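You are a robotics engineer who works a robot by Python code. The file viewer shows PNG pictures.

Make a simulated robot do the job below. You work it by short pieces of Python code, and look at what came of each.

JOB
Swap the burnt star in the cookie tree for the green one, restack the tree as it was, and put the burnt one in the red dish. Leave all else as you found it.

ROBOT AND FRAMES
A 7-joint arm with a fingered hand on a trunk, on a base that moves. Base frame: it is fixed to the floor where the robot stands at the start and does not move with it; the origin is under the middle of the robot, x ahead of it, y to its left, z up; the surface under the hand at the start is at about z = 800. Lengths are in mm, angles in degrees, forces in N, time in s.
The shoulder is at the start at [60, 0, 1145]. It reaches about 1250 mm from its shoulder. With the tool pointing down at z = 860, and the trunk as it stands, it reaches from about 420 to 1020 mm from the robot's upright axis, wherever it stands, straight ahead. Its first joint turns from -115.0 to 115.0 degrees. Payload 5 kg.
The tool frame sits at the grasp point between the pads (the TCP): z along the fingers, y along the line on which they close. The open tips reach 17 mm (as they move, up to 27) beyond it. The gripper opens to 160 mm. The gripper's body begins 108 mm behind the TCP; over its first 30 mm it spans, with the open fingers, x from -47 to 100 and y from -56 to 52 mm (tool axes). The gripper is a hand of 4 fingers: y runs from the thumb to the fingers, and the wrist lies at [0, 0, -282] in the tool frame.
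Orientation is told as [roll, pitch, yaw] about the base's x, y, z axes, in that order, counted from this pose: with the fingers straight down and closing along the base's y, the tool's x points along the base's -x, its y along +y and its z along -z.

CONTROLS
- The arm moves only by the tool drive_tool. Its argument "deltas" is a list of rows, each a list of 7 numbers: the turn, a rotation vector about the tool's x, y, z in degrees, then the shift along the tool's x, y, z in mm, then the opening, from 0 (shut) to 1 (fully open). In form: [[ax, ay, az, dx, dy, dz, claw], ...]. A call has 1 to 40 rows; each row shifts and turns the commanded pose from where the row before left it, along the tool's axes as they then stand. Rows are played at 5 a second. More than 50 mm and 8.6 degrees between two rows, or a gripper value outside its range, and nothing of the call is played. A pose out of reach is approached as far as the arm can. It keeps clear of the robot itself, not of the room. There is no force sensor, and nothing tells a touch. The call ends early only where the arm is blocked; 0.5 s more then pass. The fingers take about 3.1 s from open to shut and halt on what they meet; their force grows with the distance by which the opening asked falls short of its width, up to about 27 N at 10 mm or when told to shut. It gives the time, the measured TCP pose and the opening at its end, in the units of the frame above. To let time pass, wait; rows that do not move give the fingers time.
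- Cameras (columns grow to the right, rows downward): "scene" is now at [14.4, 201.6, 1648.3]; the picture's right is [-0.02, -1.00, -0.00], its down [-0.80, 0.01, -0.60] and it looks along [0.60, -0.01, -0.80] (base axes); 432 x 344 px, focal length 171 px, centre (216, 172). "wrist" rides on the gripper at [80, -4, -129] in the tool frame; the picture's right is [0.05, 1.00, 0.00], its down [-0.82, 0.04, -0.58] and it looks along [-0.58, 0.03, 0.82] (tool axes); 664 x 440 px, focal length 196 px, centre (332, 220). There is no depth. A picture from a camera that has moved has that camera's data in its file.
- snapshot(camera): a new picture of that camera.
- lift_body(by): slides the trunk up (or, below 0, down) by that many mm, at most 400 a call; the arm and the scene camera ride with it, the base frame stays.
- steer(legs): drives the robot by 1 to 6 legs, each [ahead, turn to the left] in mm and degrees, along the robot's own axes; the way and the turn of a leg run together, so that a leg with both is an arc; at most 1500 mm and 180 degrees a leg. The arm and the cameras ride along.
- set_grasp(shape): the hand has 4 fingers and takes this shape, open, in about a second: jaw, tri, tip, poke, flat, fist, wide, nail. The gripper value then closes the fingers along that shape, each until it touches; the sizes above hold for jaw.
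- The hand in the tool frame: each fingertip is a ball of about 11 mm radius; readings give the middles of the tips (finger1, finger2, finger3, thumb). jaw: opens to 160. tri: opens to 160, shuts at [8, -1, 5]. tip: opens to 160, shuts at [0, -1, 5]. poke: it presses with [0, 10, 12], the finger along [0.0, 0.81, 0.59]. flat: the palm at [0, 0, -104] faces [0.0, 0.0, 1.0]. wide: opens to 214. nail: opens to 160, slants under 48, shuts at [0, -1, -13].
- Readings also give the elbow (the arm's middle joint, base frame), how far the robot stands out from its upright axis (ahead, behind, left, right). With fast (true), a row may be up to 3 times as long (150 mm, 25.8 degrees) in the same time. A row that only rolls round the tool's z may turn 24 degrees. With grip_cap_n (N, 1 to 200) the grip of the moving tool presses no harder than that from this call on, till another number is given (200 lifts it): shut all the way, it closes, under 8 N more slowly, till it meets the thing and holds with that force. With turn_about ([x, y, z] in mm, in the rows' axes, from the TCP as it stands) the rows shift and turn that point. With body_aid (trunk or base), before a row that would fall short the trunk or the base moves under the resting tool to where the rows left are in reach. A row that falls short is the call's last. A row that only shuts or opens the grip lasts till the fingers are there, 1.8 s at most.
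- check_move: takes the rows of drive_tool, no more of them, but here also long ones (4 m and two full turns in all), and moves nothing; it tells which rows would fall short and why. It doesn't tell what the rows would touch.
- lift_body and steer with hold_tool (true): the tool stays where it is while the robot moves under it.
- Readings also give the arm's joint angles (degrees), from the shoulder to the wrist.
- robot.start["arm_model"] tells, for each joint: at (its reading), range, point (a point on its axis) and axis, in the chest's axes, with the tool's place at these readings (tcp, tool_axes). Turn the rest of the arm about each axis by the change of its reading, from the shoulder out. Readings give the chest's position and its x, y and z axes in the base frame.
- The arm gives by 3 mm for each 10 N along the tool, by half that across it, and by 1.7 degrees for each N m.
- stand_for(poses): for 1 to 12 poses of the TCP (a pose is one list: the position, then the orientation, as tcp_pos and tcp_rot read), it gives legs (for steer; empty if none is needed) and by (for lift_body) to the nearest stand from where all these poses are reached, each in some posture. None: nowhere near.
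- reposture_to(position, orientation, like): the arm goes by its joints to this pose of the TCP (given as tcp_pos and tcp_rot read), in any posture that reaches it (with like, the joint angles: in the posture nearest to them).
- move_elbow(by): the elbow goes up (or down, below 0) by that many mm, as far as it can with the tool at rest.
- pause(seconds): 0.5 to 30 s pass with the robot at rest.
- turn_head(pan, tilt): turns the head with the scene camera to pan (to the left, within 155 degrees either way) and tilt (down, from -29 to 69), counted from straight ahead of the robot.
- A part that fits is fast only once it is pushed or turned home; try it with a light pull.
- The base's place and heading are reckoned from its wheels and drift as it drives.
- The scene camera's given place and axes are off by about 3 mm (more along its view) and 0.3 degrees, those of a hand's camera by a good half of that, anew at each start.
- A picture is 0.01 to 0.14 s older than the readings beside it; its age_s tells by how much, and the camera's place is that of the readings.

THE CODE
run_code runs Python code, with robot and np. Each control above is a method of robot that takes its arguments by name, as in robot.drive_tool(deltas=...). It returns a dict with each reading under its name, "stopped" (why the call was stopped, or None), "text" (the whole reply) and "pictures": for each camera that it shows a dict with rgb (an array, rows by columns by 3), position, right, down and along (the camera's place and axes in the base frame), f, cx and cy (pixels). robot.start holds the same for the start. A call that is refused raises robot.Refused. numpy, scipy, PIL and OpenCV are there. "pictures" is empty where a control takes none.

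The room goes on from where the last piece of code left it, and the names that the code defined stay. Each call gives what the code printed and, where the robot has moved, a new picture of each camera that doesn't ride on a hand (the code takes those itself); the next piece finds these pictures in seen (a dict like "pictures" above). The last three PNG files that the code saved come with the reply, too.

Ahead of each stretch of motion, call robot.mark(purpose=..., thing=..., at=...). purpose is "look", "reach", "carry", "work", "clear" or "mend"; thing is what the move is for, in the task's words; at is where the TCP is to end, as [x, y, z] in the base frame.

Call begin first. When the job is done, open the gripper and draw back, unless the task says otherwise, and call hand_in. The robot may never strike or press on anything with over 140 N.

Request:
begin()

```text
The code runs in /workdir/runs/start0.
time_s: 0.0
tcp_pos: [449.2, -443.9, 1076.3]
tcp_rot: [0.0, 0.1, 0.0]
width: 159.9
shape: jaw
fingertips: [[30.1, 90.1, 6.2], [-0.4, 89.8, 6.9], [-30.3, 90.2, 7.9], [0.9, -91.8, 3.6]]
joint angles: [68.4, 19.7, 23.7, 109.3, -9.8, 53.0, -129.9]
elbow: [151.3, -183.8, 1600.0]
trunk travel left (down, up): [-500.0, 490.0]
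robot x, y, heading: [-0.3, -1.2, 0.1]
stands out: [517.0, 310.0, 350.0, 551.0]
chest position: [0.3, 0.2, 1145.2]
chest axes: [[1.0, 0.0, 0.0], [0.0, 1.0, 0.0001], [0.0, -0.0001, 1.0]]
head pan, tilt: [-1.1, 52.8]
at 0 s; pictures: scene
```

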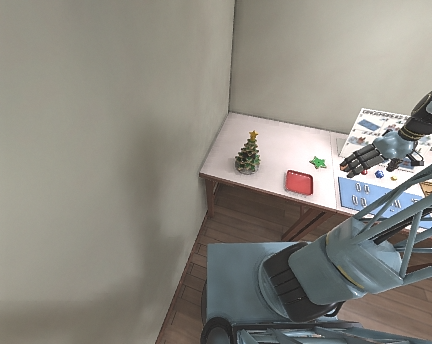

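```python
import json
from PIL import Image
print({k:(v if k not in('pictures','text') else None) for k,v in robot.start.items()})
s=robot.snapshot(camera='scene'); w=robot.snapshot(camera='wrist')
print(s['text']); 
p=s['pictures']['scene']; q=w['pictures']['wrist']
print({k:v for k,v in p.items() if k!='rgb'});print({k:v for k,v in q.items() if k!='rgb'})
Image.fromarray(p['rgb']).crop((190,90,432,250)).resize((242*5,160*5),Image.BICUBIC).save('a.png')
Image.fromarray(q['rgb']).resize((1328,880),Image.BICUBIC).save('b.png')
```

```text
{'stopped': None, 'text': None, 'time_s': 0.0, 'tcp_pos': [449.2, -443.9, 1076.3], 'tcp_rot': [0.0, 0.1, 0.0], 'width': 159.9, 'shape': 'jaw', 'fingertips': [[30.1, 90.1, 6.2], [-0.4, 89.8, 6.9], [-30.3, 90.2, 7.9], [0.9, -91.8, 3.6]], 'joint angles': [68.4, 19.7, 23.7, 109.3, -9.8, 53.0, -129.9], 'elbow': [151.3, -183.8, 1600.0], 'trunk travel left (down, up)': [-500.0, 490.0], 'robot x, y, heading': [-0.3, -1.2, 0.1], 'stands out': [517.0, 310.0, 350.0, 551.0], 'chest position': [0.3, 0.2, 1145.2], 'chest axes': [[1.0, 0.0, 0.0], [0.0, 1.0, 0.0001], [0.0, -0.0001, 1.0]], 'head pan, tilt': [-1.1, 52.8], 'pictures': None, 'arm_model': {'at': [68.37, 19.73, 23.75, 109.28, -9.82, 52.96, -129.92], 'range': [[-112.0, 112.0], [-18.0, 155.0], [-147.0, 147.0], [2.0, 147.0], [-164.0, 164.0], [-115.0, 115.0], [-172.0, 172.0]], 'point': [[60.0, 0.1, -99.9], [60.0, 0.1, 0.1], [78.6, -46.9, 141.1], [151.9, -184.7, 456.7], [257.1, -282.3, 401.8], [448.9, -442.8, 213.0], [448.9, -442.8, 143.0]], 'axis': [[0.0, -0.0001, -1.0], [0.9296, 0.3686, 0.0], [0.1244, -0.3137, 0.9413], [0.7111, 0.6898, 0.1359], [0.6121, -0.5123, -0.6024], [0.6417, 0.767, -0.0003], [-0.0002, -0.0003, -1.0]], 'slides': [False, False, False, False, False, False, False], 'tcp': [448.9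, -442.9, -68.7], 'tool_axes': [[-1.0, 0.0, 0.0002], [0.0, 1.0, -0.0003], [-0.0002, -0.0003, -1.0]]}}
taken
{'position': array([  14.4,  201.6, 1648.3]), 'right': array([-1.860e-02, -9.998e-01, -1.000e-04]), 'down': array([-0.7968,  0.0149, -0.6041]), 'along': array([ 0.6039, -0.0112, -0.7969]), 'f': 171.3, 'cx': 216.0, 'cy': 172.0, 'age_s': 0.045}
{'position': array([ 369.4, -446.5, 1202.4]), 'right': array([-5.200e-02,  9.987e-01, -1.000e-04]), 'down': array([0.8164, 0.0425, 0.5759]), 'along': array([ 0.5751,  0.0298, -0.8175]), 'f': 196.4, 'cx': 332.0, 'cy': 220.0, 'age_s': 0.034}
at 0 s; pictures: a.png, b.png
```

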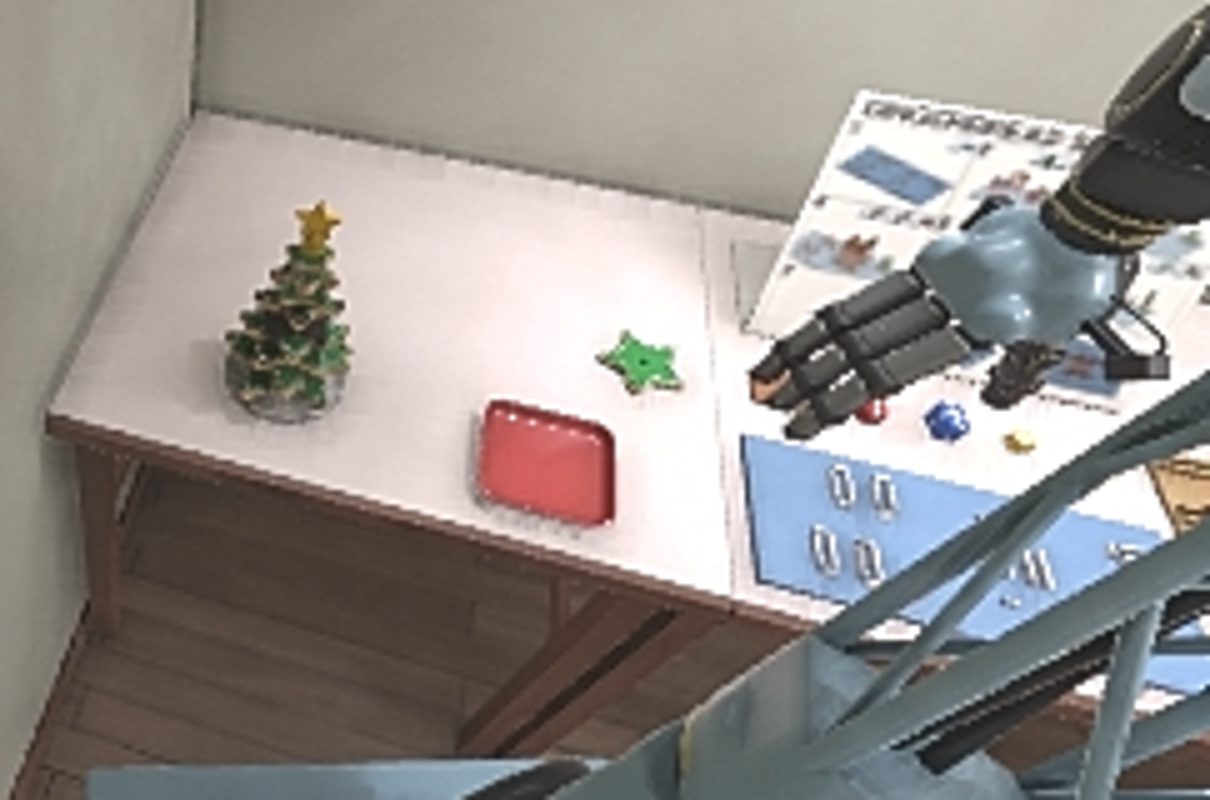

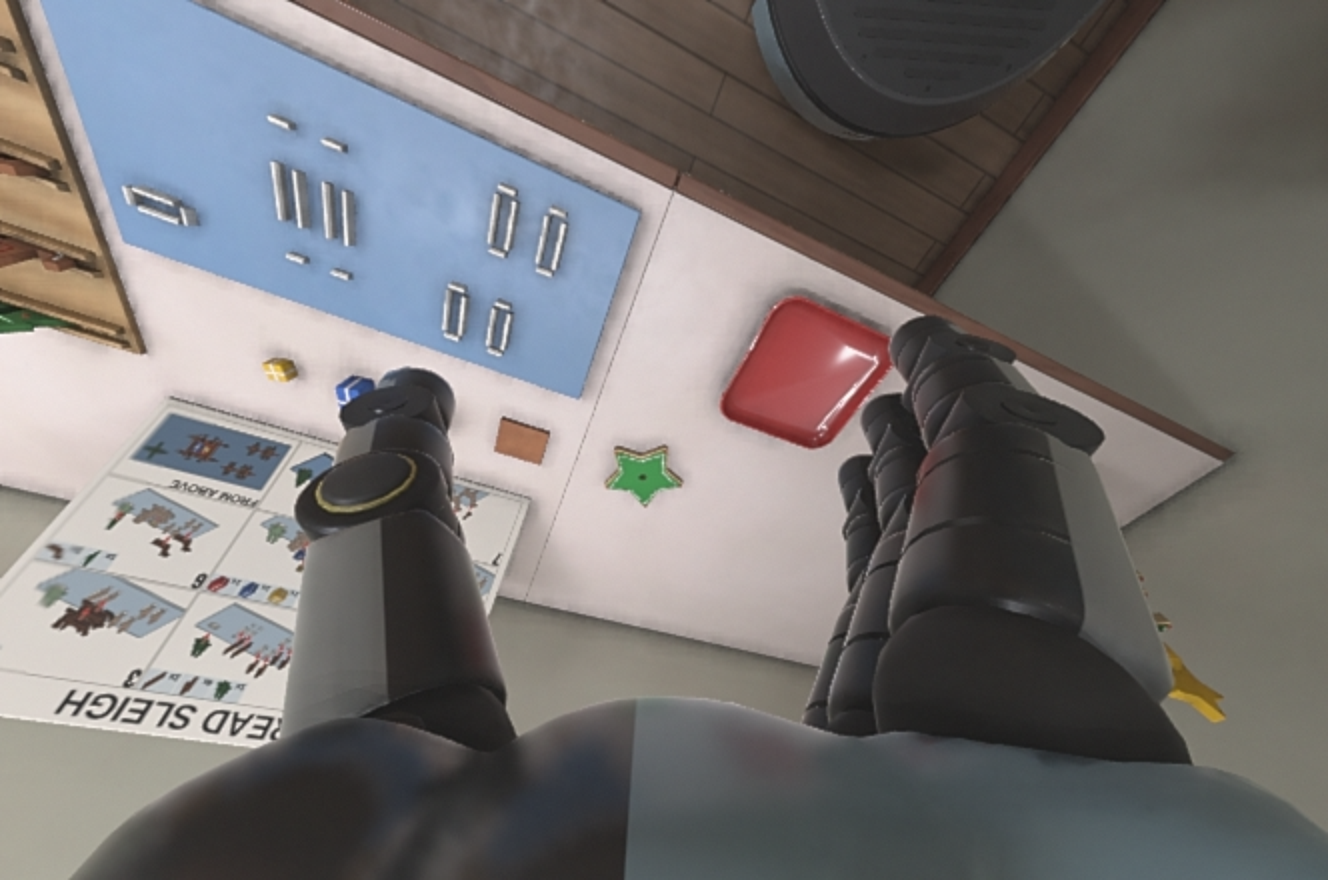

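```python
from scipy.spatial.transform import Rotation as Rot
import cv2
def ray(p,u,v):
    d=np.array(p['along'])+np.array(p['right'])*(u-p['cx'])/p['f']+np.array(p['down'])*(v-p['cy'])/p['f']
    return np.array(p['position']),d/np.linalg.norm(d)
def onz(p,u,v,z=800):
    o,d=ray(p,u,v); return o+d*(z-o[2])/d[2]
def proj(p,X):
    X=np.array(X,float)-p['position']; a=X@p['along']
    return np.stack([p['cx']+p['f']*(X@p['right'])/a,p['cy']+p['f']*(X@p['down'])/a],-1)
def tri(obs):
    A=np.zeros((3,3));b=np.zeros(3)
    for p,u,v in obs:
        o,d=ray(p,u,v);M=np.eye(3)-np.outer(d,d);A+=M;b+=M@o
    X=np.linalg.solve(A,b);return X,[np.round(proj(p,X)-[u,v],1) for p,u,v in obs]
def crop(p,box,k,name):
    im=Image.fromarray(p['rgb']).crop(box); im.resize((im.width*k,im.height*k),Image.BICUBIC).save(name)
p0=p;q0=q
np.set_printoptions(precision=1,suppress=True)
S=lambda x,y:(190+x/5,90+y/5)
for n,xy in dict(tree=(286,370),star=(643,361),dish=(546,462),c1=(50,412),c2=(197,110),c3=(730,597),c4=(700,207),dishA=(487,400),dishB=(612,422),dishC=(612,528),dishD=(476,497)).items(): print(n,onz(p,*S(*xy)))
for n,xy in dict(star=(642,477),dish=(808,370),c1=(1228,458),c3=(675,188),c4=(527,600)).items(): print(n,onz(q,xy[0]/2,xy[1]/2))
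print(tri([(p,*S(643,361)),(q,321,238.5)]))
print(tri([(p,*S(50,412)),(q,614,229)]))
print(tri([(p,*S(318,225)),(q,595,342)]))
crop(p,(225,120,275,185),14,'a.png')
crop(q,(290,210,355,265),14,'b.png')
```

```text
tree [718.2 -12.5 800. ]
star [ 724.7 -478.1  800. ]
dish [ 570.5 -303.   800. ]
c1 [656. 289. 800.]
c2 [1292.    64.5  800. ]
c3 [ 395.1 -445.3  800. ]
c4 [1026.9 -680.8  800. ]
dishA [ 664.6 -258.2  800. ]
dishB [ 627.7 -402.6  800. ]
dishC [ 480.5 -349.5  800. ]
dishD [ 523.8 -207.2  800. ]
star [ 714.7 -458.2  800. ]
dish [ 548.9 -276.7  800. ]
c1 [642.9 298.9 800. ]
c3 [ 386.3 -436.2  800. ]
c4 [1008.5 -654.4  800. ]
(array([ 700.4, -457.7,  822.8]), [array([-0. ,  0.6]), array([-0.1,  1.6])])
(array([642.7, 287.5, 809.3]), [array([0. , 0.8]), array([0.2, 2. ])])
(array([ 693.1,   -4. , 1058.5]), [array([-0.1,  0.6]), array([0.4, 2. ])])
at 0 s; pictures: a.png, b.png
```

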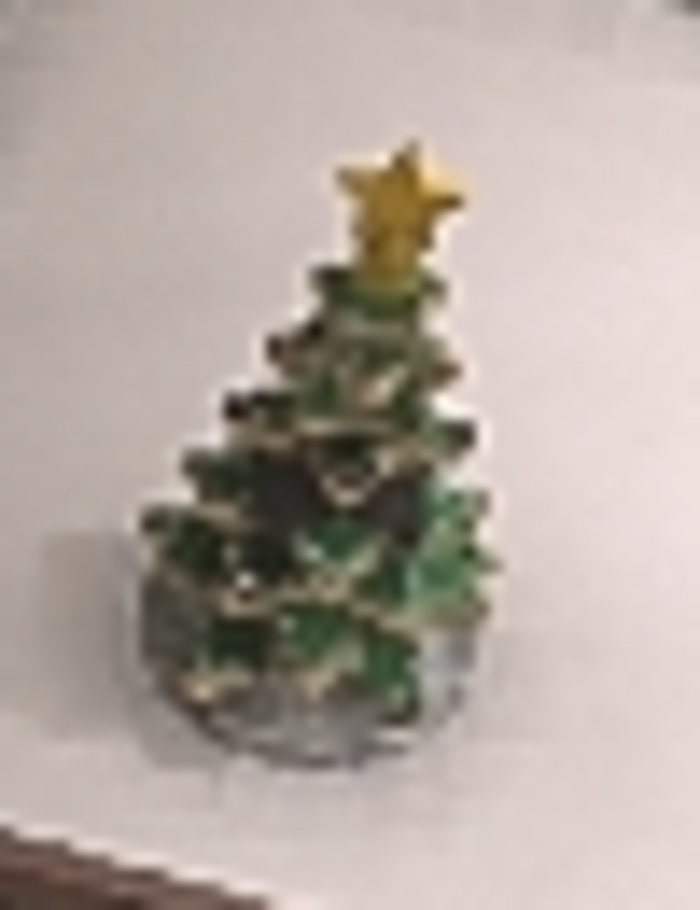

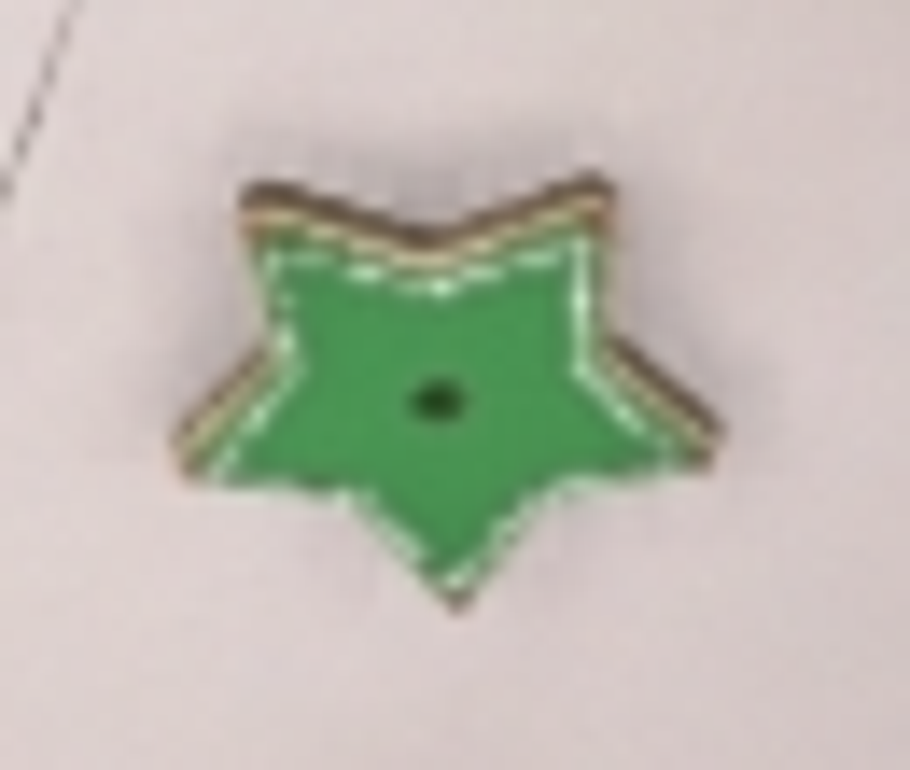

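```python
R0=np.diag([-1.,1,-1])
def RM(rpy): return Rot.from_euler('xyz',rpy,degrees=True).as_matrix()@R0
def RPY(R): return Rot.from_matrix(R@R0).as_euler('xyz',degrees=True)
def RH(yaw,tilt=0): return RM([0,-tilt,yaw])   # fingers lean forward (toward yaw) by tilt
st=dict(p=np.array(robot.start['tcp_pos'],float),R=RM(robot.start['tcp_rot']),g=1.0,last=robot.start)
def rows_from(poses,p=None,R=None):
    p=st['p'] if p is None else p; R=st['R'] if R is None else R
    rows=[]
    for P,Q,g in poses:
        rv=Rot.from_matrix(R.T@Q).as_rotvec(degrees=True); d=R.T@(P-p)
        rows.append([*map(float,rv),*map(float,d),float(np.clip(g,0,1))]); p,R=P,Q
    return rows
def path(wps,step=40,astep=7,blend=25,ease=True):
    """wps: (pos,R,g[,step]) ; rounded polyline, resampled in time"""
    pts=[(st['p'],st['R'],st['g'])]+[(np.array(w[0],float),st['R'] if w[1] is None else w[1],w[2]) for w in wps]
    for i in range(1,len(pts)):
        w=wps[i-1]
        pts[i]=(pts[i][0],pts[i-1][1] if w[1] is None else w[1],pts[i-1][2] if w[2] is None else w[2])
    out=[]
    for i in range(1,len(pts)):
        (a,Ra,ga),(b,Rb,gb)=pts[i-1],pts[i]
        s=wps[i-1][3] if len(wps[i-1])>3 else step
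        rv=Rot.from_matrix(Ra.T@Rb).as_rotvec()
        n=max(1,int(np.ceil(max(np.linalg.norm(b-a)/s,np.degrees(np.linalg.norm(rv))/astep)-1e-6)))
        for k in range(1,n+1):
            t=k/n; out.append((a+(b-a)*t,Ra@Rot.from_rotvec(rv*t).as_matrix(),ga+(gb-ga)*t))
    return out
def show(r):
    print('t',r['time_s'],'pos',r['tcp_pos'],'rot',r['tcp_rot'],'w',r['width'],'stopped',r['stopped'])
    print(' tips',r['fingertips'],'\n joints',r['joint angles'],'elbow',r['elbow'],'chest',r['chest position'])
def play(poses,**kw):
    for i in range(0,len(poses),40):
        ch=poses[i:i+40]
        r=robot.drive_tool(deltas=rows_from(ch),**kw)
        st.update(p=ch[-1][0],R=ch[-1][1],g=ch[-1][2],last=r)
        if r['stopped']: print(r['text']); break
    show(r); print(' err',np.array(r['tcp_pos'])-st['p'],Rot.from_matrix(RM(r['tcp_rot'])@st['R'].T).as_rotvec(degrees=True))
    return r
def go(wps,step=40,astep=7,**kw): return play(path(wps,step,astep),**kw)
def chk(wps,step=40,astep=7):
    r=robot.check_move(deltas=rows_from(path(wps,step,astep))[:40]); print(r['text']); return r
U=lambda a:np.array([np.cos(np.radians(a)),np.sin(np.radians(a)),0])
T=np.array([698,-6,0.])
chk([(T-150*U(60)+[0,0,1030],RH(60,30),1)])
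chk([(T-150*U(60)+[0,0,1030],RH(60,30),1),(T+[0,0,1060],RH(70,30),1)])
chk([(T-150*U(60)+[0,0,1030],RH(60,30),1),(T+[0,0,1060],RH(70,0),1)])
```

```text
every row is in reach
fingertips at the last pose, as now bent (base frame): [[534.0, -110.0, 1009.0], [547.0, -87.0, 1024.0], [560.0, -65.0, 1039.0], [703.0, -179.0, 1027.0]]
every row is in reach
fingertips at the last pose, as now bent (base frame): [[605.0, 4.0, 1039.0], [614.0, 29.0, 1054.0], [623.0, 53.0, 1069.0], [785.0, -35.0, 1057.0]]
every row is in reach
fingertips at the last pose, as now bent (base frame): [[603.0, -3.0, 1053.0], [613.0, 26.0, 1053.0], [624.0, 54.0, 1053.0], [784.0, -37.0, 1056.0]]
at 0 s; pictures: scene
```

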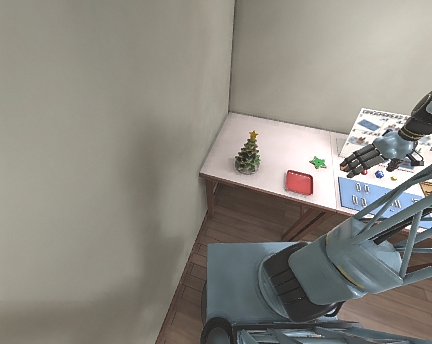

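```python
pics={}
def snap(name,cam='wrist'):
    r=robot.snapshot(camera=cam); p=dict(r['pictures'][cam]); p['tcp']=np.array(st['last']['tcp_pos']); p['R']=RM(st['last']['tcp_rot']); pics[name]=p; return p
def view(p,name,box=None,k=2,flip=True):
    im=Image.fromarray(p['rgb'])
    if box: im=im.crop(box)
    im=im.resize((int(im.width*k),int(im.height*k)),Image.BICUBIC)
    if flip: im=im.rotate(180)
    im.save(name)
pics['s0']=p0;pics['w0']=q0
tgt=T-130*U(60)+[0,0,1010]
robot.mark(purpose='reach',thing='yellow topper of the cookie tree',at=list(map(float,tgt)))
go([(tgt,RH(60,30),1)],step=35,astep=6)
w=snap('w1'); view(w,'a.png')
```

```text
t 3.0 pos [633.2, -117.8, 1011.2] rot [-0.1, -29.9, 59.9] w 159.9 stopped None
 tips [[29.8, 89.6, 5.2], [-0.5, 90.4, 6.6], [-30.9, 90.1, 6.0], [0.9, -91.8, 3.6]] 
 joints [77.0, 43.8, 68.4, 118.5, -18.9, 36.1, -153.4] elbow [177.0, -340.6, 1493.4] chest [0.5, -0.6, 1146.3]
 err [0.2 0.8 1.2] [-0.1 -0.  -0.1]
at 3 s; pictures: scene, a.png
```

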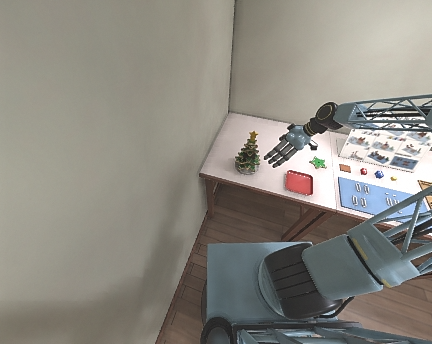

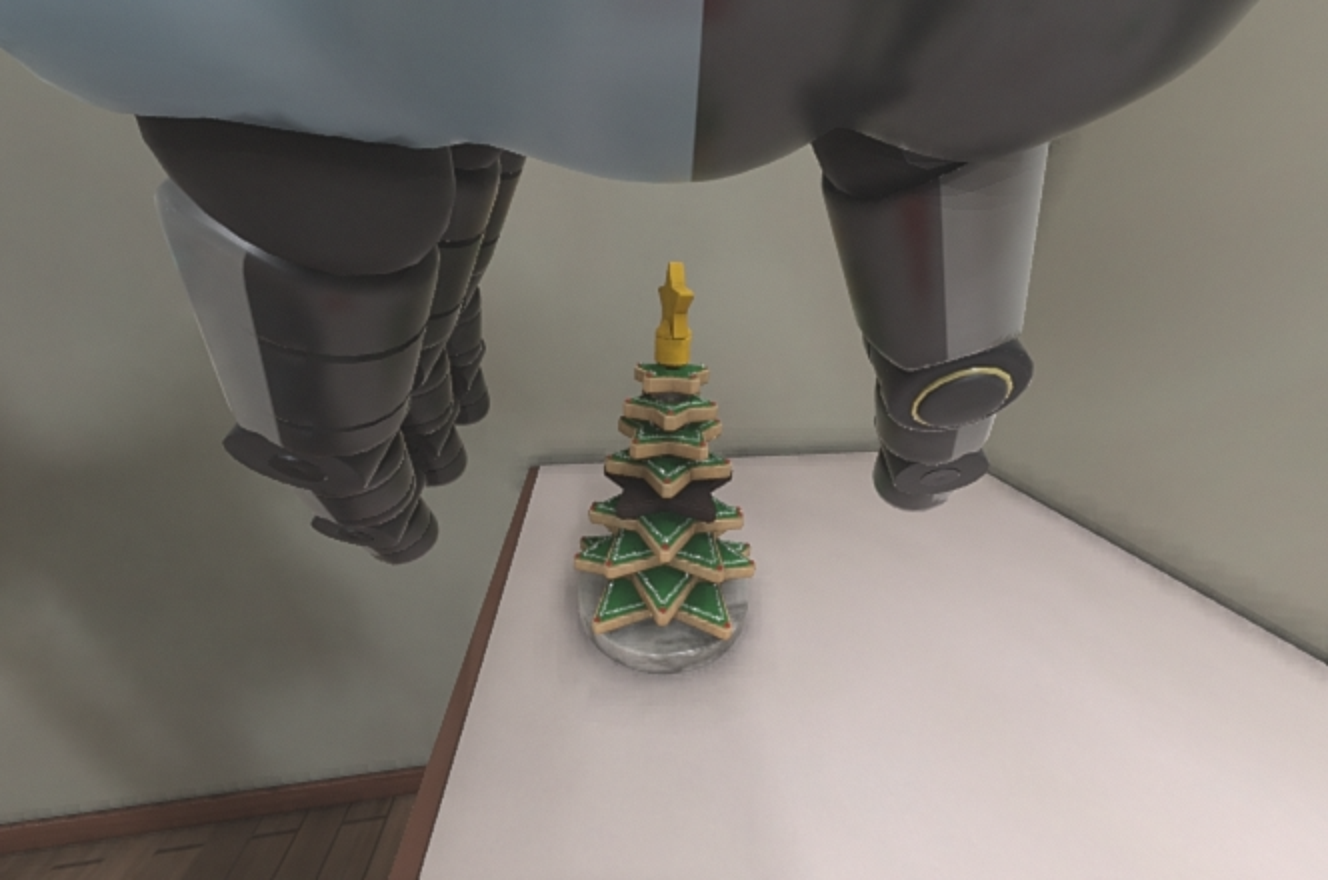

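```python
view(w,'a.png',(280,98,385,215),10)
view(w,'b.png',(285,175,370,315),9)
s=snap('s1','scene'); view(s,'c.png',(225,120,275,185),14,False)
print({k:v for k,v in w.items() if k!='rgb'})
```

```text
{'position': array([ 569.8, -233.7, 1081.5]), 'right': array([-0.9,  0.5, -0. ]), 'down': array([0.2, 0.4, 0.9]), 'along': array([ 0.4,  0.8, -0.4]), 'f': 196.4, 'cx': 332.0, 'cy': 220.0, 'age_s': 0.017, 'tcp': array([ 633.2, -117.8, 1011.2]), 'R': array([[-0.4, -0.9,  0.3],
       [-0.7,  0.5,  0.4],
       [-0.5, -0. , -0.9]])}
at 3 s; pictures: a.png, b.png, c.png
```

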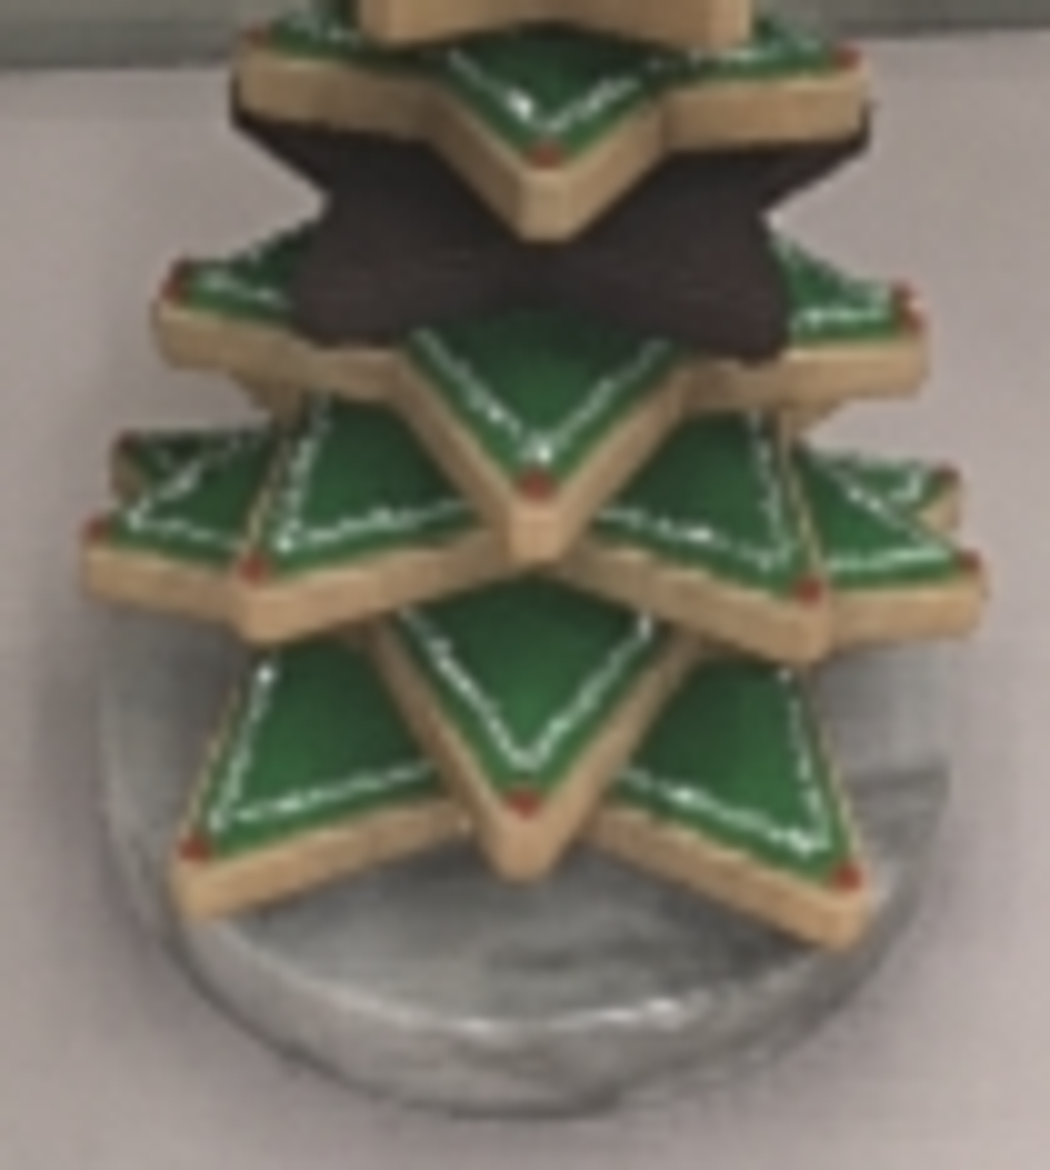

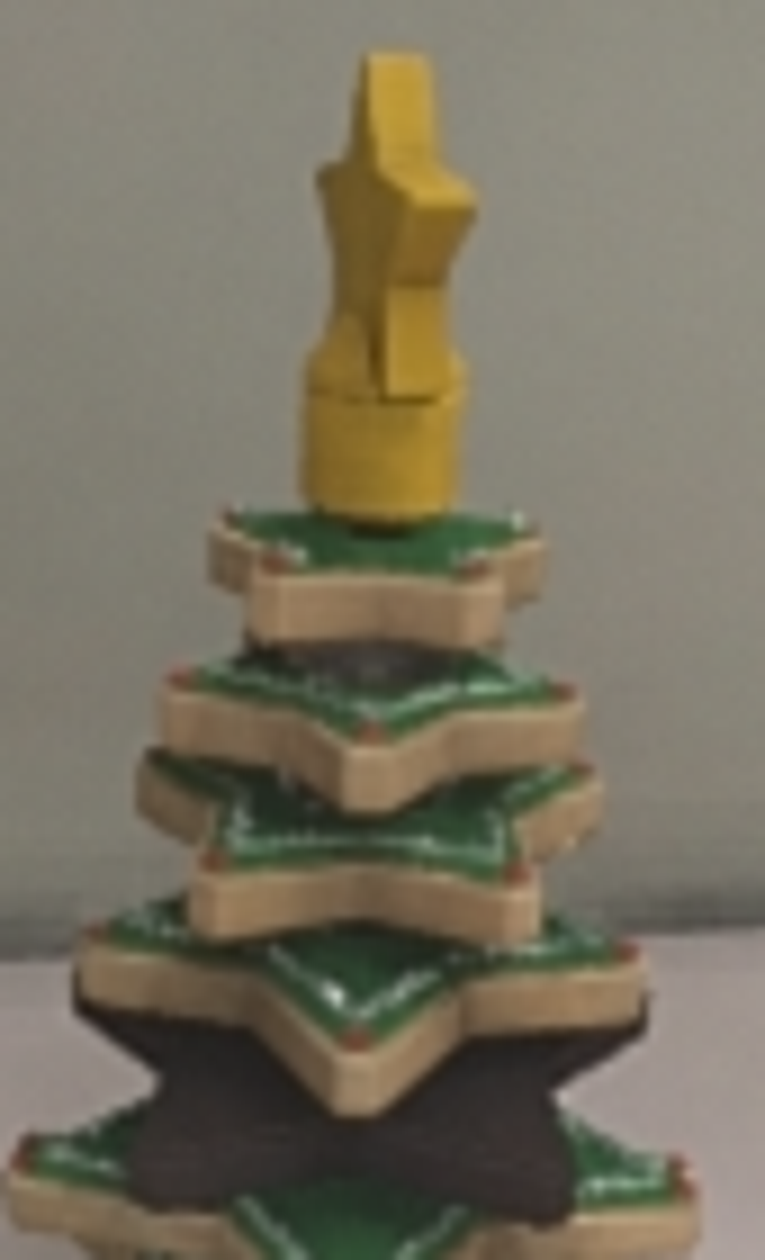

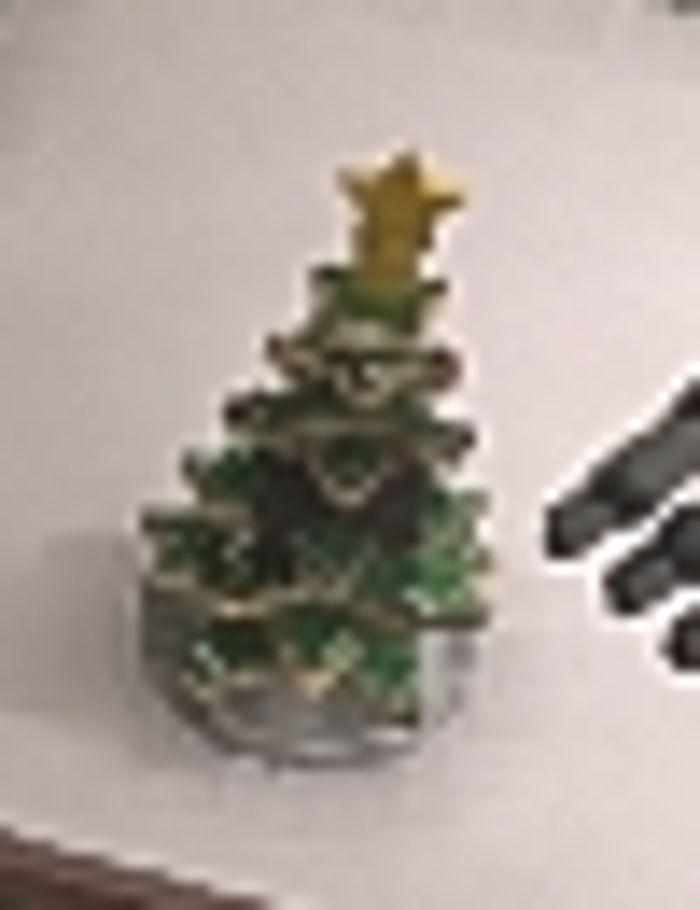

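```python
from scipy.optimize import least_squares
np.set_printoptions(precision=2,suppress=True)
B=lambda x,y:(370-x/9,315-y/9); A=lambda x,y:(385-x/10,215-y/10)
w1=pics['w1']
print('topper tip',tri([(w1,*B(397,55)),(p0,225+412/14,120+145/14)]))
print('topper centre',tri([(w1,*B(392,235)),(p0,225+398/14,120+205/14),(q0,595,342)]))
print('base centre',onz(w1,*A(527,700),815))
# angle index k: multiples of 36 deg from the direction to the camera; + = picture right
dots={1:[(-1,B(270,566)),(1,B(476,571)),(-3,B(226,517)),(3,B(533,527))],
2:[(0,B(370,734)),(-2,B(180,680)),(2,B(562,692))],
3:[(-1,B(212,859)),(1,B(514,872)),(3,B(586,772))],
4:[(0,B(356,1041)),(-2,B(92,934)),(2,B(628,952))],
6:[(0,A(535,485)),(-2,A(175,293)),(2,A(908,318))],
7:[(-1,A(254,567)),(1,A(810,590)),(-3,A(183,268)),(3,A(900,295))],
8:[(0,A(524,803)),(-2,A(96,532)),(2,A(966,562))],
9:[(-1,A(196,849)),(1,A(846,876)),(-3,A(128,446)),(3,A(946,478))]}
for Tx in ([693,-4],[698,4]):
  o,d=ray(w1,*B(385,450)); dd=d[:2]/np.linalg.norm(d[:2]); c=o[:2]+dd*((np.array(Tx)-o[:2])@dd); print('axis',c)
  for i,L in dots.items():
    f=lambda x:np.concatenate([proj(w1,np.r_[c+x[3]*np.array([dd[1],-dd[0]]),x[0]]+x[1]*U(x[2]+36*k))-uv for k,uv in L])
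    r=least_squares(f,[1000-20*i,40,240,0]); print(i,r.x,np.abs(r.fun).max())
  for n,xy in dict(tip=(397,55),sleevetop=(385,372),sleevebot=(380,505)).items():
    o,d=ray(w1,*B(*xy)); print(n,o+d*((c-o[:2])@dd)/(d[:2]@dd))
```

```text
topper tip (array([ 700.36,   -4.63, 1081.67]), [array([-2. ,  2.6]), array([-0.2,  0.7])])
topper centre (array([ 696.67,   -3.3 , 1056.97]), [array([1.4, 1.2]), array([-0.2,  0.7]), array([-2.,  2.])])
base centre [696.    -8.12 815.  ]
axis [697.32  -6.42]
1 [1013.44   24.67  239.85   -0.64] 0.3576990369396924
2 [992.65  30.13 241.51  -0.82] 0.1476000518739795
3 [972.31  36.98 239.44  -0.12] 0.2107907942569227
4 [951.43  44.39 241.28  -1.01] 0.2074367586538699
6 [909.93  57.48 241.36  -0.84] 0.14493367524841005
7 [888.78  64.56 241.15  -0.67] 0.26556015215803086
8 [867.73  71.36 241.52  -1.01] 0.11984126543279672
9 [846.67  78.07 240.99  -0.45] 0.3341146367794465
tip [ 696.83   -6.15 1078.78]
sleevetop [ 696.92   -6.2  1037.11]
sleevebot [ 696.96   -6.22 1017.73]
axis [701.93   1.8 ]
1 [1010.98   25.56  239.85   -0.67] 0.3576991082068446
2 [989.43  31.22 241.51  -0.85] 0.14759999798417311
3 [968.36  38.32 239.44  -0.13] 0.2107908548764783
4 [946.73  46.   241.28  -1.04] 0.20743689288187284
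6 [903.73  59.55 241.36  -0.87] 0.14493363174958063
7 [881.82  66.89 241.15  -0.7 ] 0.2655601877914364
8 [860.    73.94 241.52  -1.04] 0.1198412626974914
9 [838.18  80.89 240.99  -0.46] 0.3341145224157742
tip [ 701.43    2.08 1078.69]
sleevetop [ 701.51    2.03 1035.51]
sleevebot [ 701.56    2.   1015.42]
at 3 s; pictures: none, as the robot has not moved
```

```python
robot.mark(purpose='reach',thing='yellow topper of the cookie tree',at=[697,-7,1058])
r=robot.set_grasp(shape='tip'); st['last']=r; show(r)
w=snap('w2'); view(w,'a.png')
# topper heading from its near and far side points
w1=pics['w1']
for n,xy in dict(nearL=(418,207),nearR=(478,207),farL=(318,178),tipL=(368,53),tipR=(428,53)).items(): print(n,B(*xy))
c=np.array([697.3,-6.4,0])
def f(x):
    a,R,zc,t=x; e=U(a); n=U(a+90); C=c+[0,0,zc]; k=np.radians(18)
    P=[C-e*R*np.cos(k)+[0,0,R*np.sin(k)]+n*t/2,C-e*R*np.cos(k)+[0,0,R*np.sin(k)]-n*t/2,C+e*R*np.cos(k)+[0,0,R*np.sin(k)]+n*t/2,C+[0,0,R]+n*t/2,C+[0,0,R]-n*t/2,
       C-e*R*np.sin(2*k)-[0,0,R*np.cos(2*k)]+n*t/2,C-e*R*np.sin(2*k)-[0,0,R*np.cos(2*k)]-n*t/2]
    return (proj(w1,np.array(P))-np.array([B(418,207),B(478,207),B(318,178),B(368,53),B(428,53),B(385,397),B(443,397)])).ravel()
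r=least_squares(f,[70,26,1052,9]);print(r.x,r.fun)
```

```text
t 3.9 pos [631.8, -116.5, 1010.7] rot [-0.2, -30.0, 60.4] w 159.9 stopped None
 tips [[30.1, 123.1, -13.1], [-0.5, 90.4, 6.6], [-29.8, 121.5, -11.8], [0.0, -92.9, 3.5]] 
 joints [77.1, 44.1, 68.5, 118.4, -18.9, 36.4, -153.9] elbow [178.4, -341.6, 1492.6] chest [0.7, -0.5, 1146.3]
nearL (323.55555555555554, 292.0)
nearR (316.8888888888889, 292.0)
farL (334.6666666666667, 295.22222222222223)
tipL (329.1111111111111, 309.1111111111111)
tipR (322.44444444444446, 309.1111111111111)
[  78.37   23.62 1054.87    8.51] [ 0.14  0.56 -0.22  0.51 -0.54  0.48 -0.28 -0.4  -0.31 -0.6  -0.33 -0.41
 -0.4  -0.26]
at 4 s; pictures: scene, a.png
```

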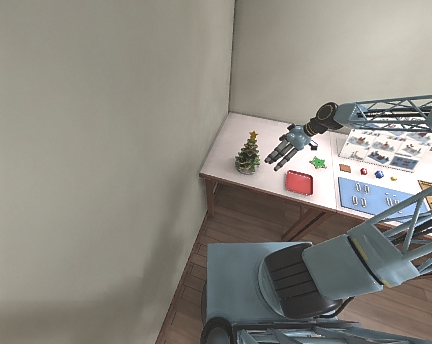

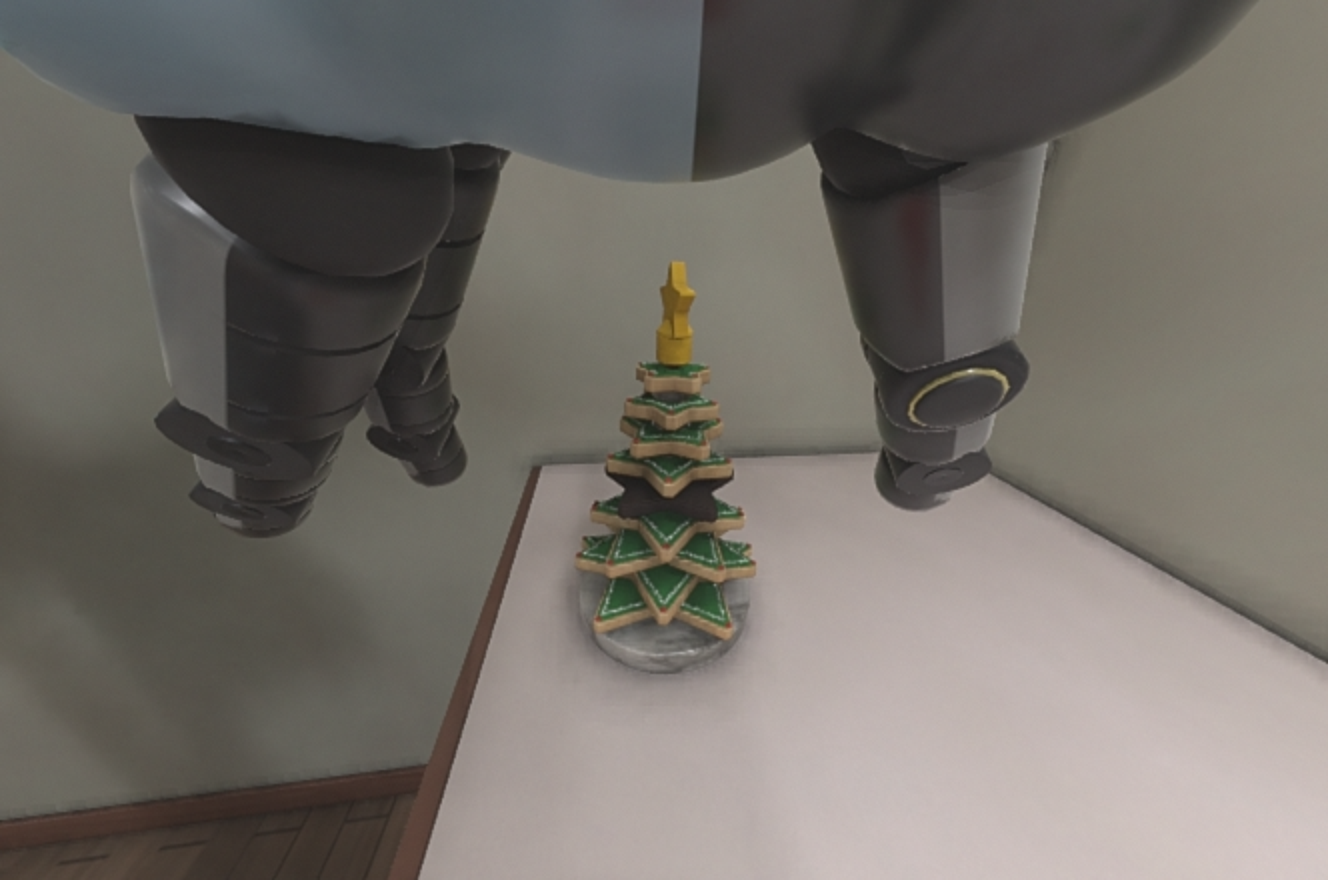

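```python
T=np.array([697.3,-6.6,0])
PIN=np.array([0,-1,5.])
def tcp_for(P,R): return np.array(P,float)-R@PIN
Rt=RH(75,25); Pt=tcp_for(T+[0,0,1055],Rt)
line=lambda s:T-235*U(115)+s*U(25)
chk([(Pt,Rt,0.4),(Pt+[0,0,60],Rt,0),(line(255)+[0,0,930],RH(25,25),0),(line(255)+[0,0,840],RH(25,25),0)],step=50)
robot.mark(purpose='reach',thing='yellow topper of the cookie tree',at=list(map(float,Pt)))
go([(Pt-45*U(70)+[0,0,-3],RH(72,26),0.55,18),(Pt,Rt,0.35,12)])
w=snap('w3'); view(w,'a.png'); view(w,'b.png',(270,140,400,290),8)
```

```text
every row is in reach
fingertips at the last pose, as now bent (base frame): [[946.0, -13.0, 840.0], [992.0, -28.0, 835.0], [997.0, 8.0, 864.0], [1069.0, -195.0, 837.0]]
t 6.4 pos [694.8, -7.0, 1060.1] rot [0.2, -24.9, 75.0] w 60.1 stopped None
 tips [[29.7, 124.5, -15.2], [0.6, 40.0, 5.5], [-30.9, 125.2, -15.1], [-0.3, -42.9, 3.7]] 
 joints [59.7, 43.0, 68.3, 107.1, -20.3, 48.6, -152.8] elbow [271.3, -282.7, 1499.8] chest [0.4, -0.3, 1145.9]
 err [-0.99  1.38  0.57] [-0.05  0.2   0.08]
at 6 s; pictures: scene, a.png, b.png
```

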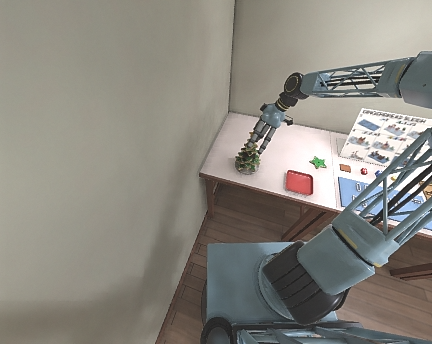

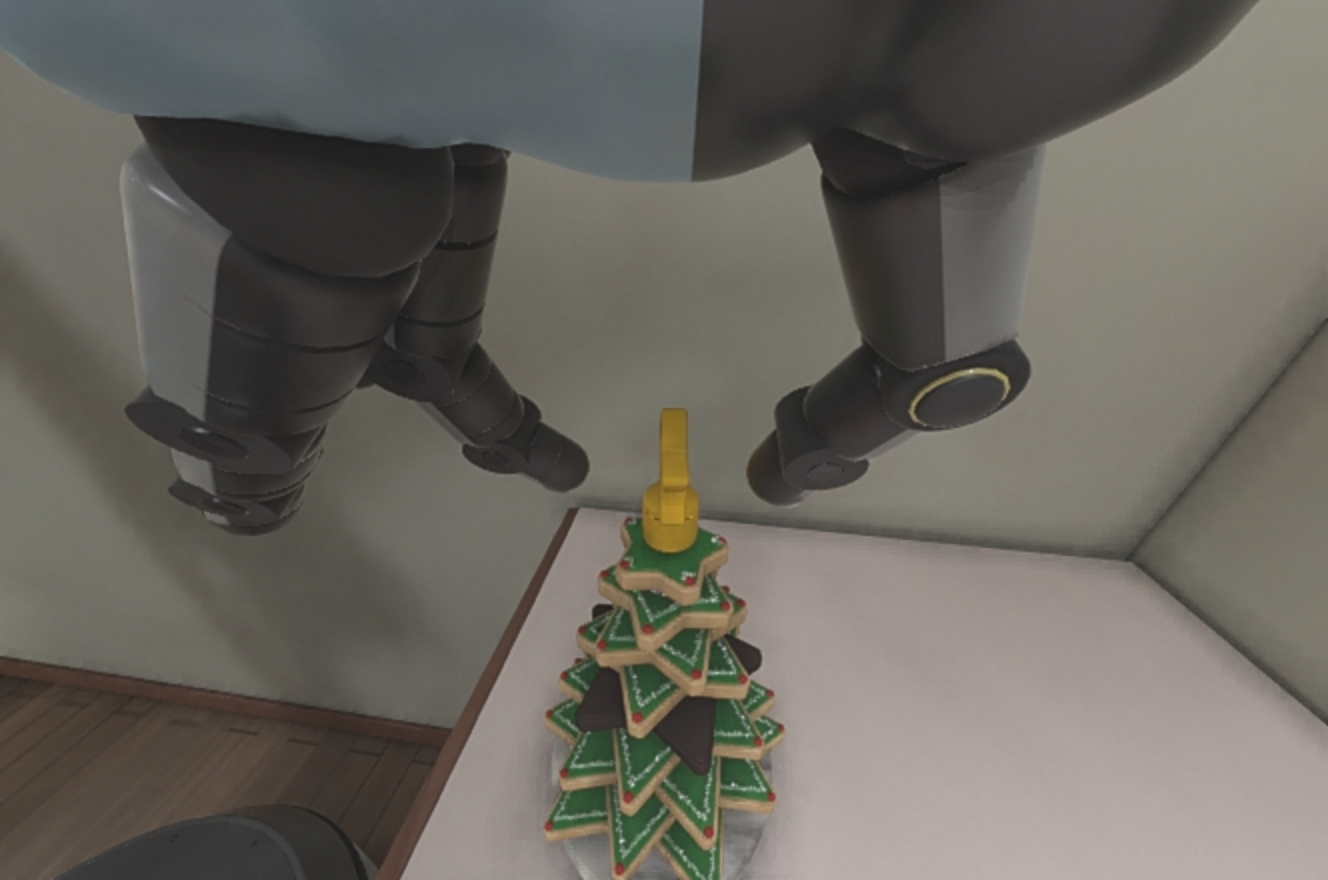

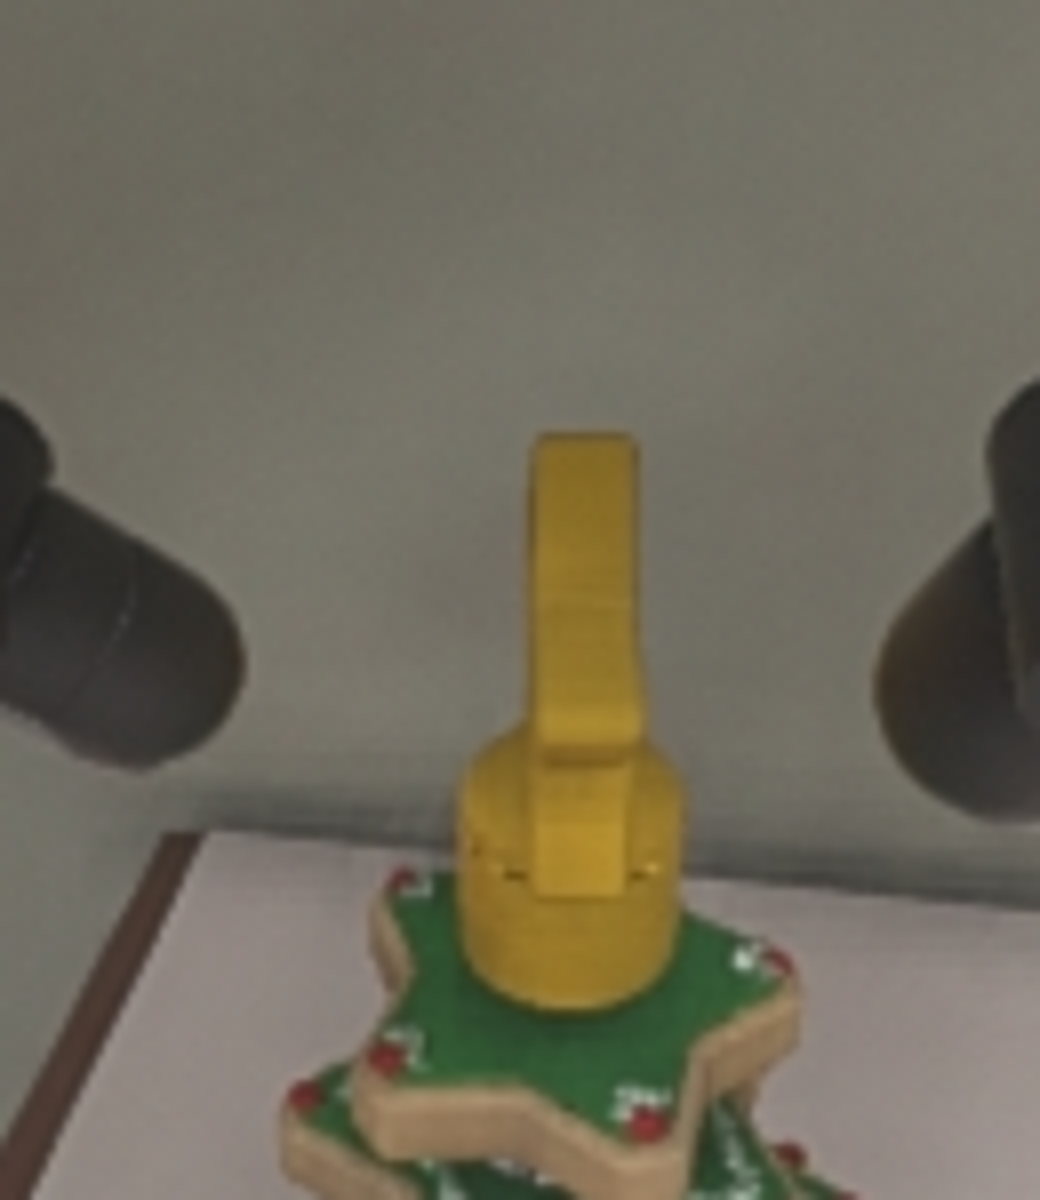

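```python
from scipy import ndimage as ndi
def reddots(p,th=22):
    a=p['rgb'].astype(float); r=a[...,0]-1.35*a[...,1]+0.0*a[...,2]
    r=ndi.gaussian_filter(r,0.5)
    mx=(r==ndi.maximum_filter(r,5))&(r>th*0.5)
    out=[]
    for v,u in zip(*np.nonzero(mx)):
        if v<3 or u<3 or v>a.shape[0]-4 or u>a.shape[1]-4: continue
        W=np.clip(r[v-3:v+4,u-3:u+4]-max(0.3*r[v,u],3),0,None); yy,xx=np.mgrid[-3:4,-3:4]
        if (W>0).sum()>36: continue
        out.append((u+.5+(W*xx).sum()/W.sum(),v+.5+(W*yy).sum()/W.sum(),r[v,u]))
    return np.array(out)
M={1:[1013.4,24.7,60],2:[992.6,30.1,25.5],3:[972.3,37,59.5],4:[951.4,44.4,25.3],6:[909.9,57.5,25.4],7:[888.8,64.6,61.2],8:[867.7,71.4,25.5],9:[846.7,78.1,61]}
def dotsof(c,z,R,a): return np.array([np.r_[c[:2],z]+R*U(a+72*k) for k in range(5)])
def overlay(p,pts,name,box,k,extra=None):
    im=cv2.resize(np.ascontiguousarray(p['rgb'][box[1]:box[3],box[0]:box[2]]),None,fx=k,fy=k,interpolation=cv2.INTER_CUBIC)
    for u,v in pts: cv2.drawMarker(im,(int((u-box[0])*k),int((v-box[1])*k)),(0,255,255),cv2.MARKER_CROSS,10,1)
    if extra is not None:
        for u,v in extra: cv2.circle(im,(int((u-box[0])*k),int((v-box[1])*k)),7,(0,0,255),1)
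    Image.fromarray(im).rotate(180).save(name)
w3=pics['w3']; D=reddots(w3)
P=np.concatenate([proj(w3,dotsof(T,*m)) for m in M.values()])
overlay(w3,P,'a.png',(260,0,400,240),5,D[:,:2])
```

```text
at 6 s; pictures: a.png
```

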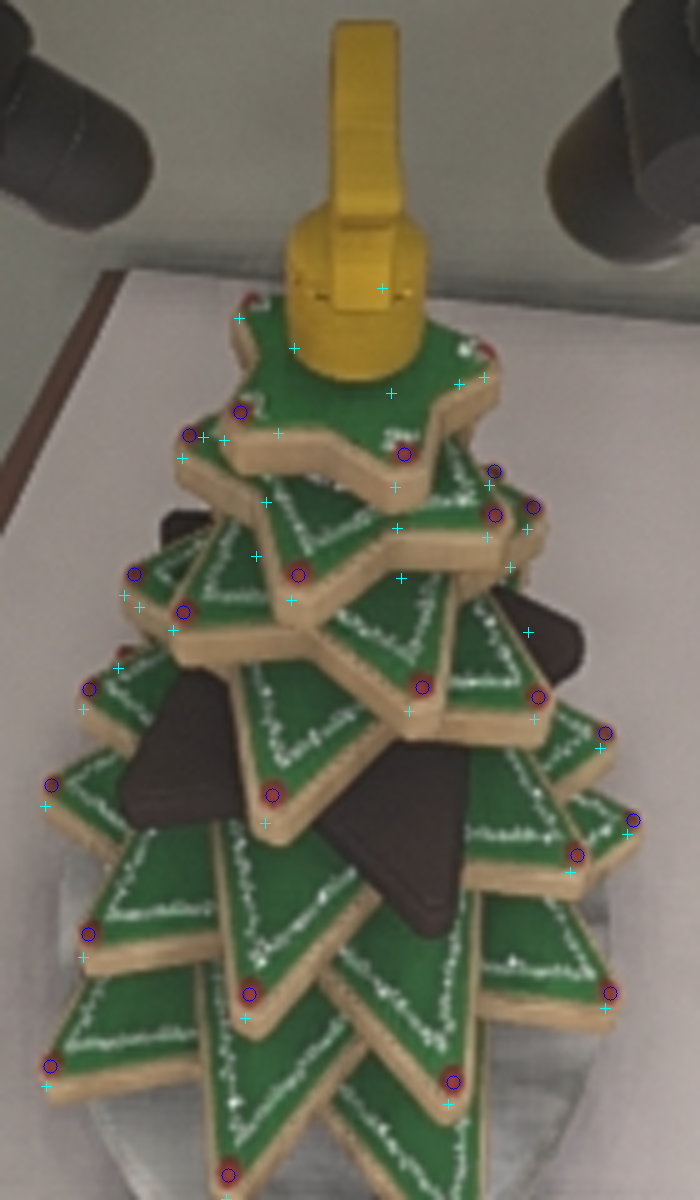

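```python
def match(p,c,M,off=(0,0),tol=3.5,D=None):
    D=reddots(p) if D is None else D; out=[]
    keys=[(i,k) for i in M for k in range(5)]
    P=np.concatenate([proj(p,dotsof(c,*M[i])) for i in M])+off
    for d in D:
        e=np.linalg.norm(P-d[:2],axis=1); j=e.argmin()
        if e[j]<tol: out.append((keys[j],d[:2]))
    return out
obs={'w1':match(pics['w1'],T,M,tol=1.8),'w2':match(pics['w2'],T,M,tol=2.5),'w3':match(w3,T,M,(-1.5,4.3),3)}
print({k:len(v) for k,v in obs.items()})
def adj(p,d):
    q=dict(p); Q=Rot.from_rotvec(d[3:],degrees=True).as_matrix()
    q['position']=p['position']+d[:3]
    for k in('right','down','along'): q[k]=Q@p[k]
    return q
ids=list(M)
def f(x):
    c=x[:2]; m={i:x[2+3*j:5+3*j] for j,i in enumerate(ids)}; res=[]
    for n,(name,L) in enumerate(obs.items()):
        d=x[26+6*n:32+6*n]; p=adj(pics[name],d)
        for (i,k),uv in L: res+=list((proj(p,dotsof(c,*m[i])[k])-uv)/0.3)
        res+=list(d[:3]/0.8)+list(d[3:]/0.2)
    return np.array(res)
x0=np.r_[T[:2],np.concatenate([M[i] for i in ids]),np.zeros(18)]
r=least_squares(f,x0,loss='soft_l1'); print(r.x[:2]); print(r.x[2:26].reshape(-1,3)); print(r.x[26:].reshape(-1,6), np.sqrt((r.fun**2).mean()))
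print(np.sqrt(np.diag(np.linalg.inv(r.jac.T@r.jac)))[:5])
```

```text
{'w1': 4, 'w2': 4, 'w3': 23}
[700.68  -0.07]
[[1012.69   24.44   60.82]
 [ 990.96   31.26   24.87]
 [ 969.6    38.32   60.81]
 [ 948.24   45.3    24.78]
 [ 905.52   59.53   24.77]
 [ 884.23   66.64   60.82]
 [ 862.75   73.77   24.79]
 [ 841.35   80.79   60.79]]
[[ 0.06  0.04  0.2   0.06 -0.   -0.03]
 [-0.18 -0.12  0.12 -0.01  0.07  0.06]
 [ 0.12  0.07 -0.34  0.13 -0.11 -0.01]] 0.2082301933263438
[1.07 1.98 1.23 0.39 0.57]
at 6 s; pictures: none, as the robot has not moved
```

```python
L=[]
for i,dl in dots.items():
    for k,uv in dl:
        ang=241+36*k; kk=int(round((ang-M[i][2])/72))%5; L.append(((i,kk),np.array(uv)))
obs['w1']=L
r=least_squares(f,r.x,loss='soft_l1'); print(r.x[:2]); print(r.x[2:26].reshape(-1,3)); print(r.x[26:].reshape(-1,6), np.sqrt((r.fun**2).mean()))
print(np.sqrt(np.diag(np.linalg.inv(r.jac.T@r.jac)))[:5])
T=np.r_[r.x[:2],0]; M={i:r.x[2+3*j:5+3*j].copy() for j,i in enumerate(ids)}
C=lambda x,y:(400-x/8,290-y/8)
print('topper tip',tri([(w1,*B(397,55)),(w3,*C(585,437))]))
print('side pt',tri([(w1,*B(448,207)),(w3,*C(592,727))]))
print('leg',tri([(w1,*B(414,397)),(w3,*C(580,897))]))
# fingertips in picture
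tips=np.array(st['last']['fingertips']); Wt=w3['tcp']+tips@w3['R'].T
print(proj(w3,Wt), 'seen finger',C(138,660),'thumb',C(1005,690))
print('cam in tool',w3['R'].T@(w3['position']-w3['tcp']),w1['R'].T@(w1['position']-w1['tcp']))
```

```text
[700.28  -0.78]
[[1013.54   24.53   60.68]
 [ 992.08   30.99   25.  ]
 [ 971.05   38.07   60.76]
 [ 949.79   45.02   24.83]
 [ 907.54   59.     24.88]
 [ 886.22   66.08   60.9 ]
 [ 864.85   73.1    24.88]
 [ 843.57   80.03   60.83]]
[[-0.09 -0.54  0.15  0.36 -0.06 -0.15]
 [ 0.05  0.24  0.31  0.12 -0.01  0.06]
 [ 0.04  0.23 -0.53  0.17 -0.14  0.05]] 0.6012660456187164
[1.03 1.8  1.14 0.38 0.58]
topper tip (array([ 700.65,    0.72, 1078.71]), [array([0., 0.]), array([-0., -0.])])
side pt (array([ 696.74,  -21.23, 1061.01]), [array([0.2, 0.1]), array([-0.3, -0.2])])
leg (array([ 697.9 ,  -13.53, 1034.73]), [array([-0.1, -0.1]), array([0.2, 0.1])])
[[531.88 189.8 ]
 [383.16 206.29]
 [484.92 257.29]
 [277.36 203.87]] seen finger (382.75, 207.5) thumb (274.375, 203.75)
cam in tool [  79.64   -4.32 -127.61] [  79.44   -3.5  -126.77]
at 6 s; pictures: none, as the robot has not moved
```

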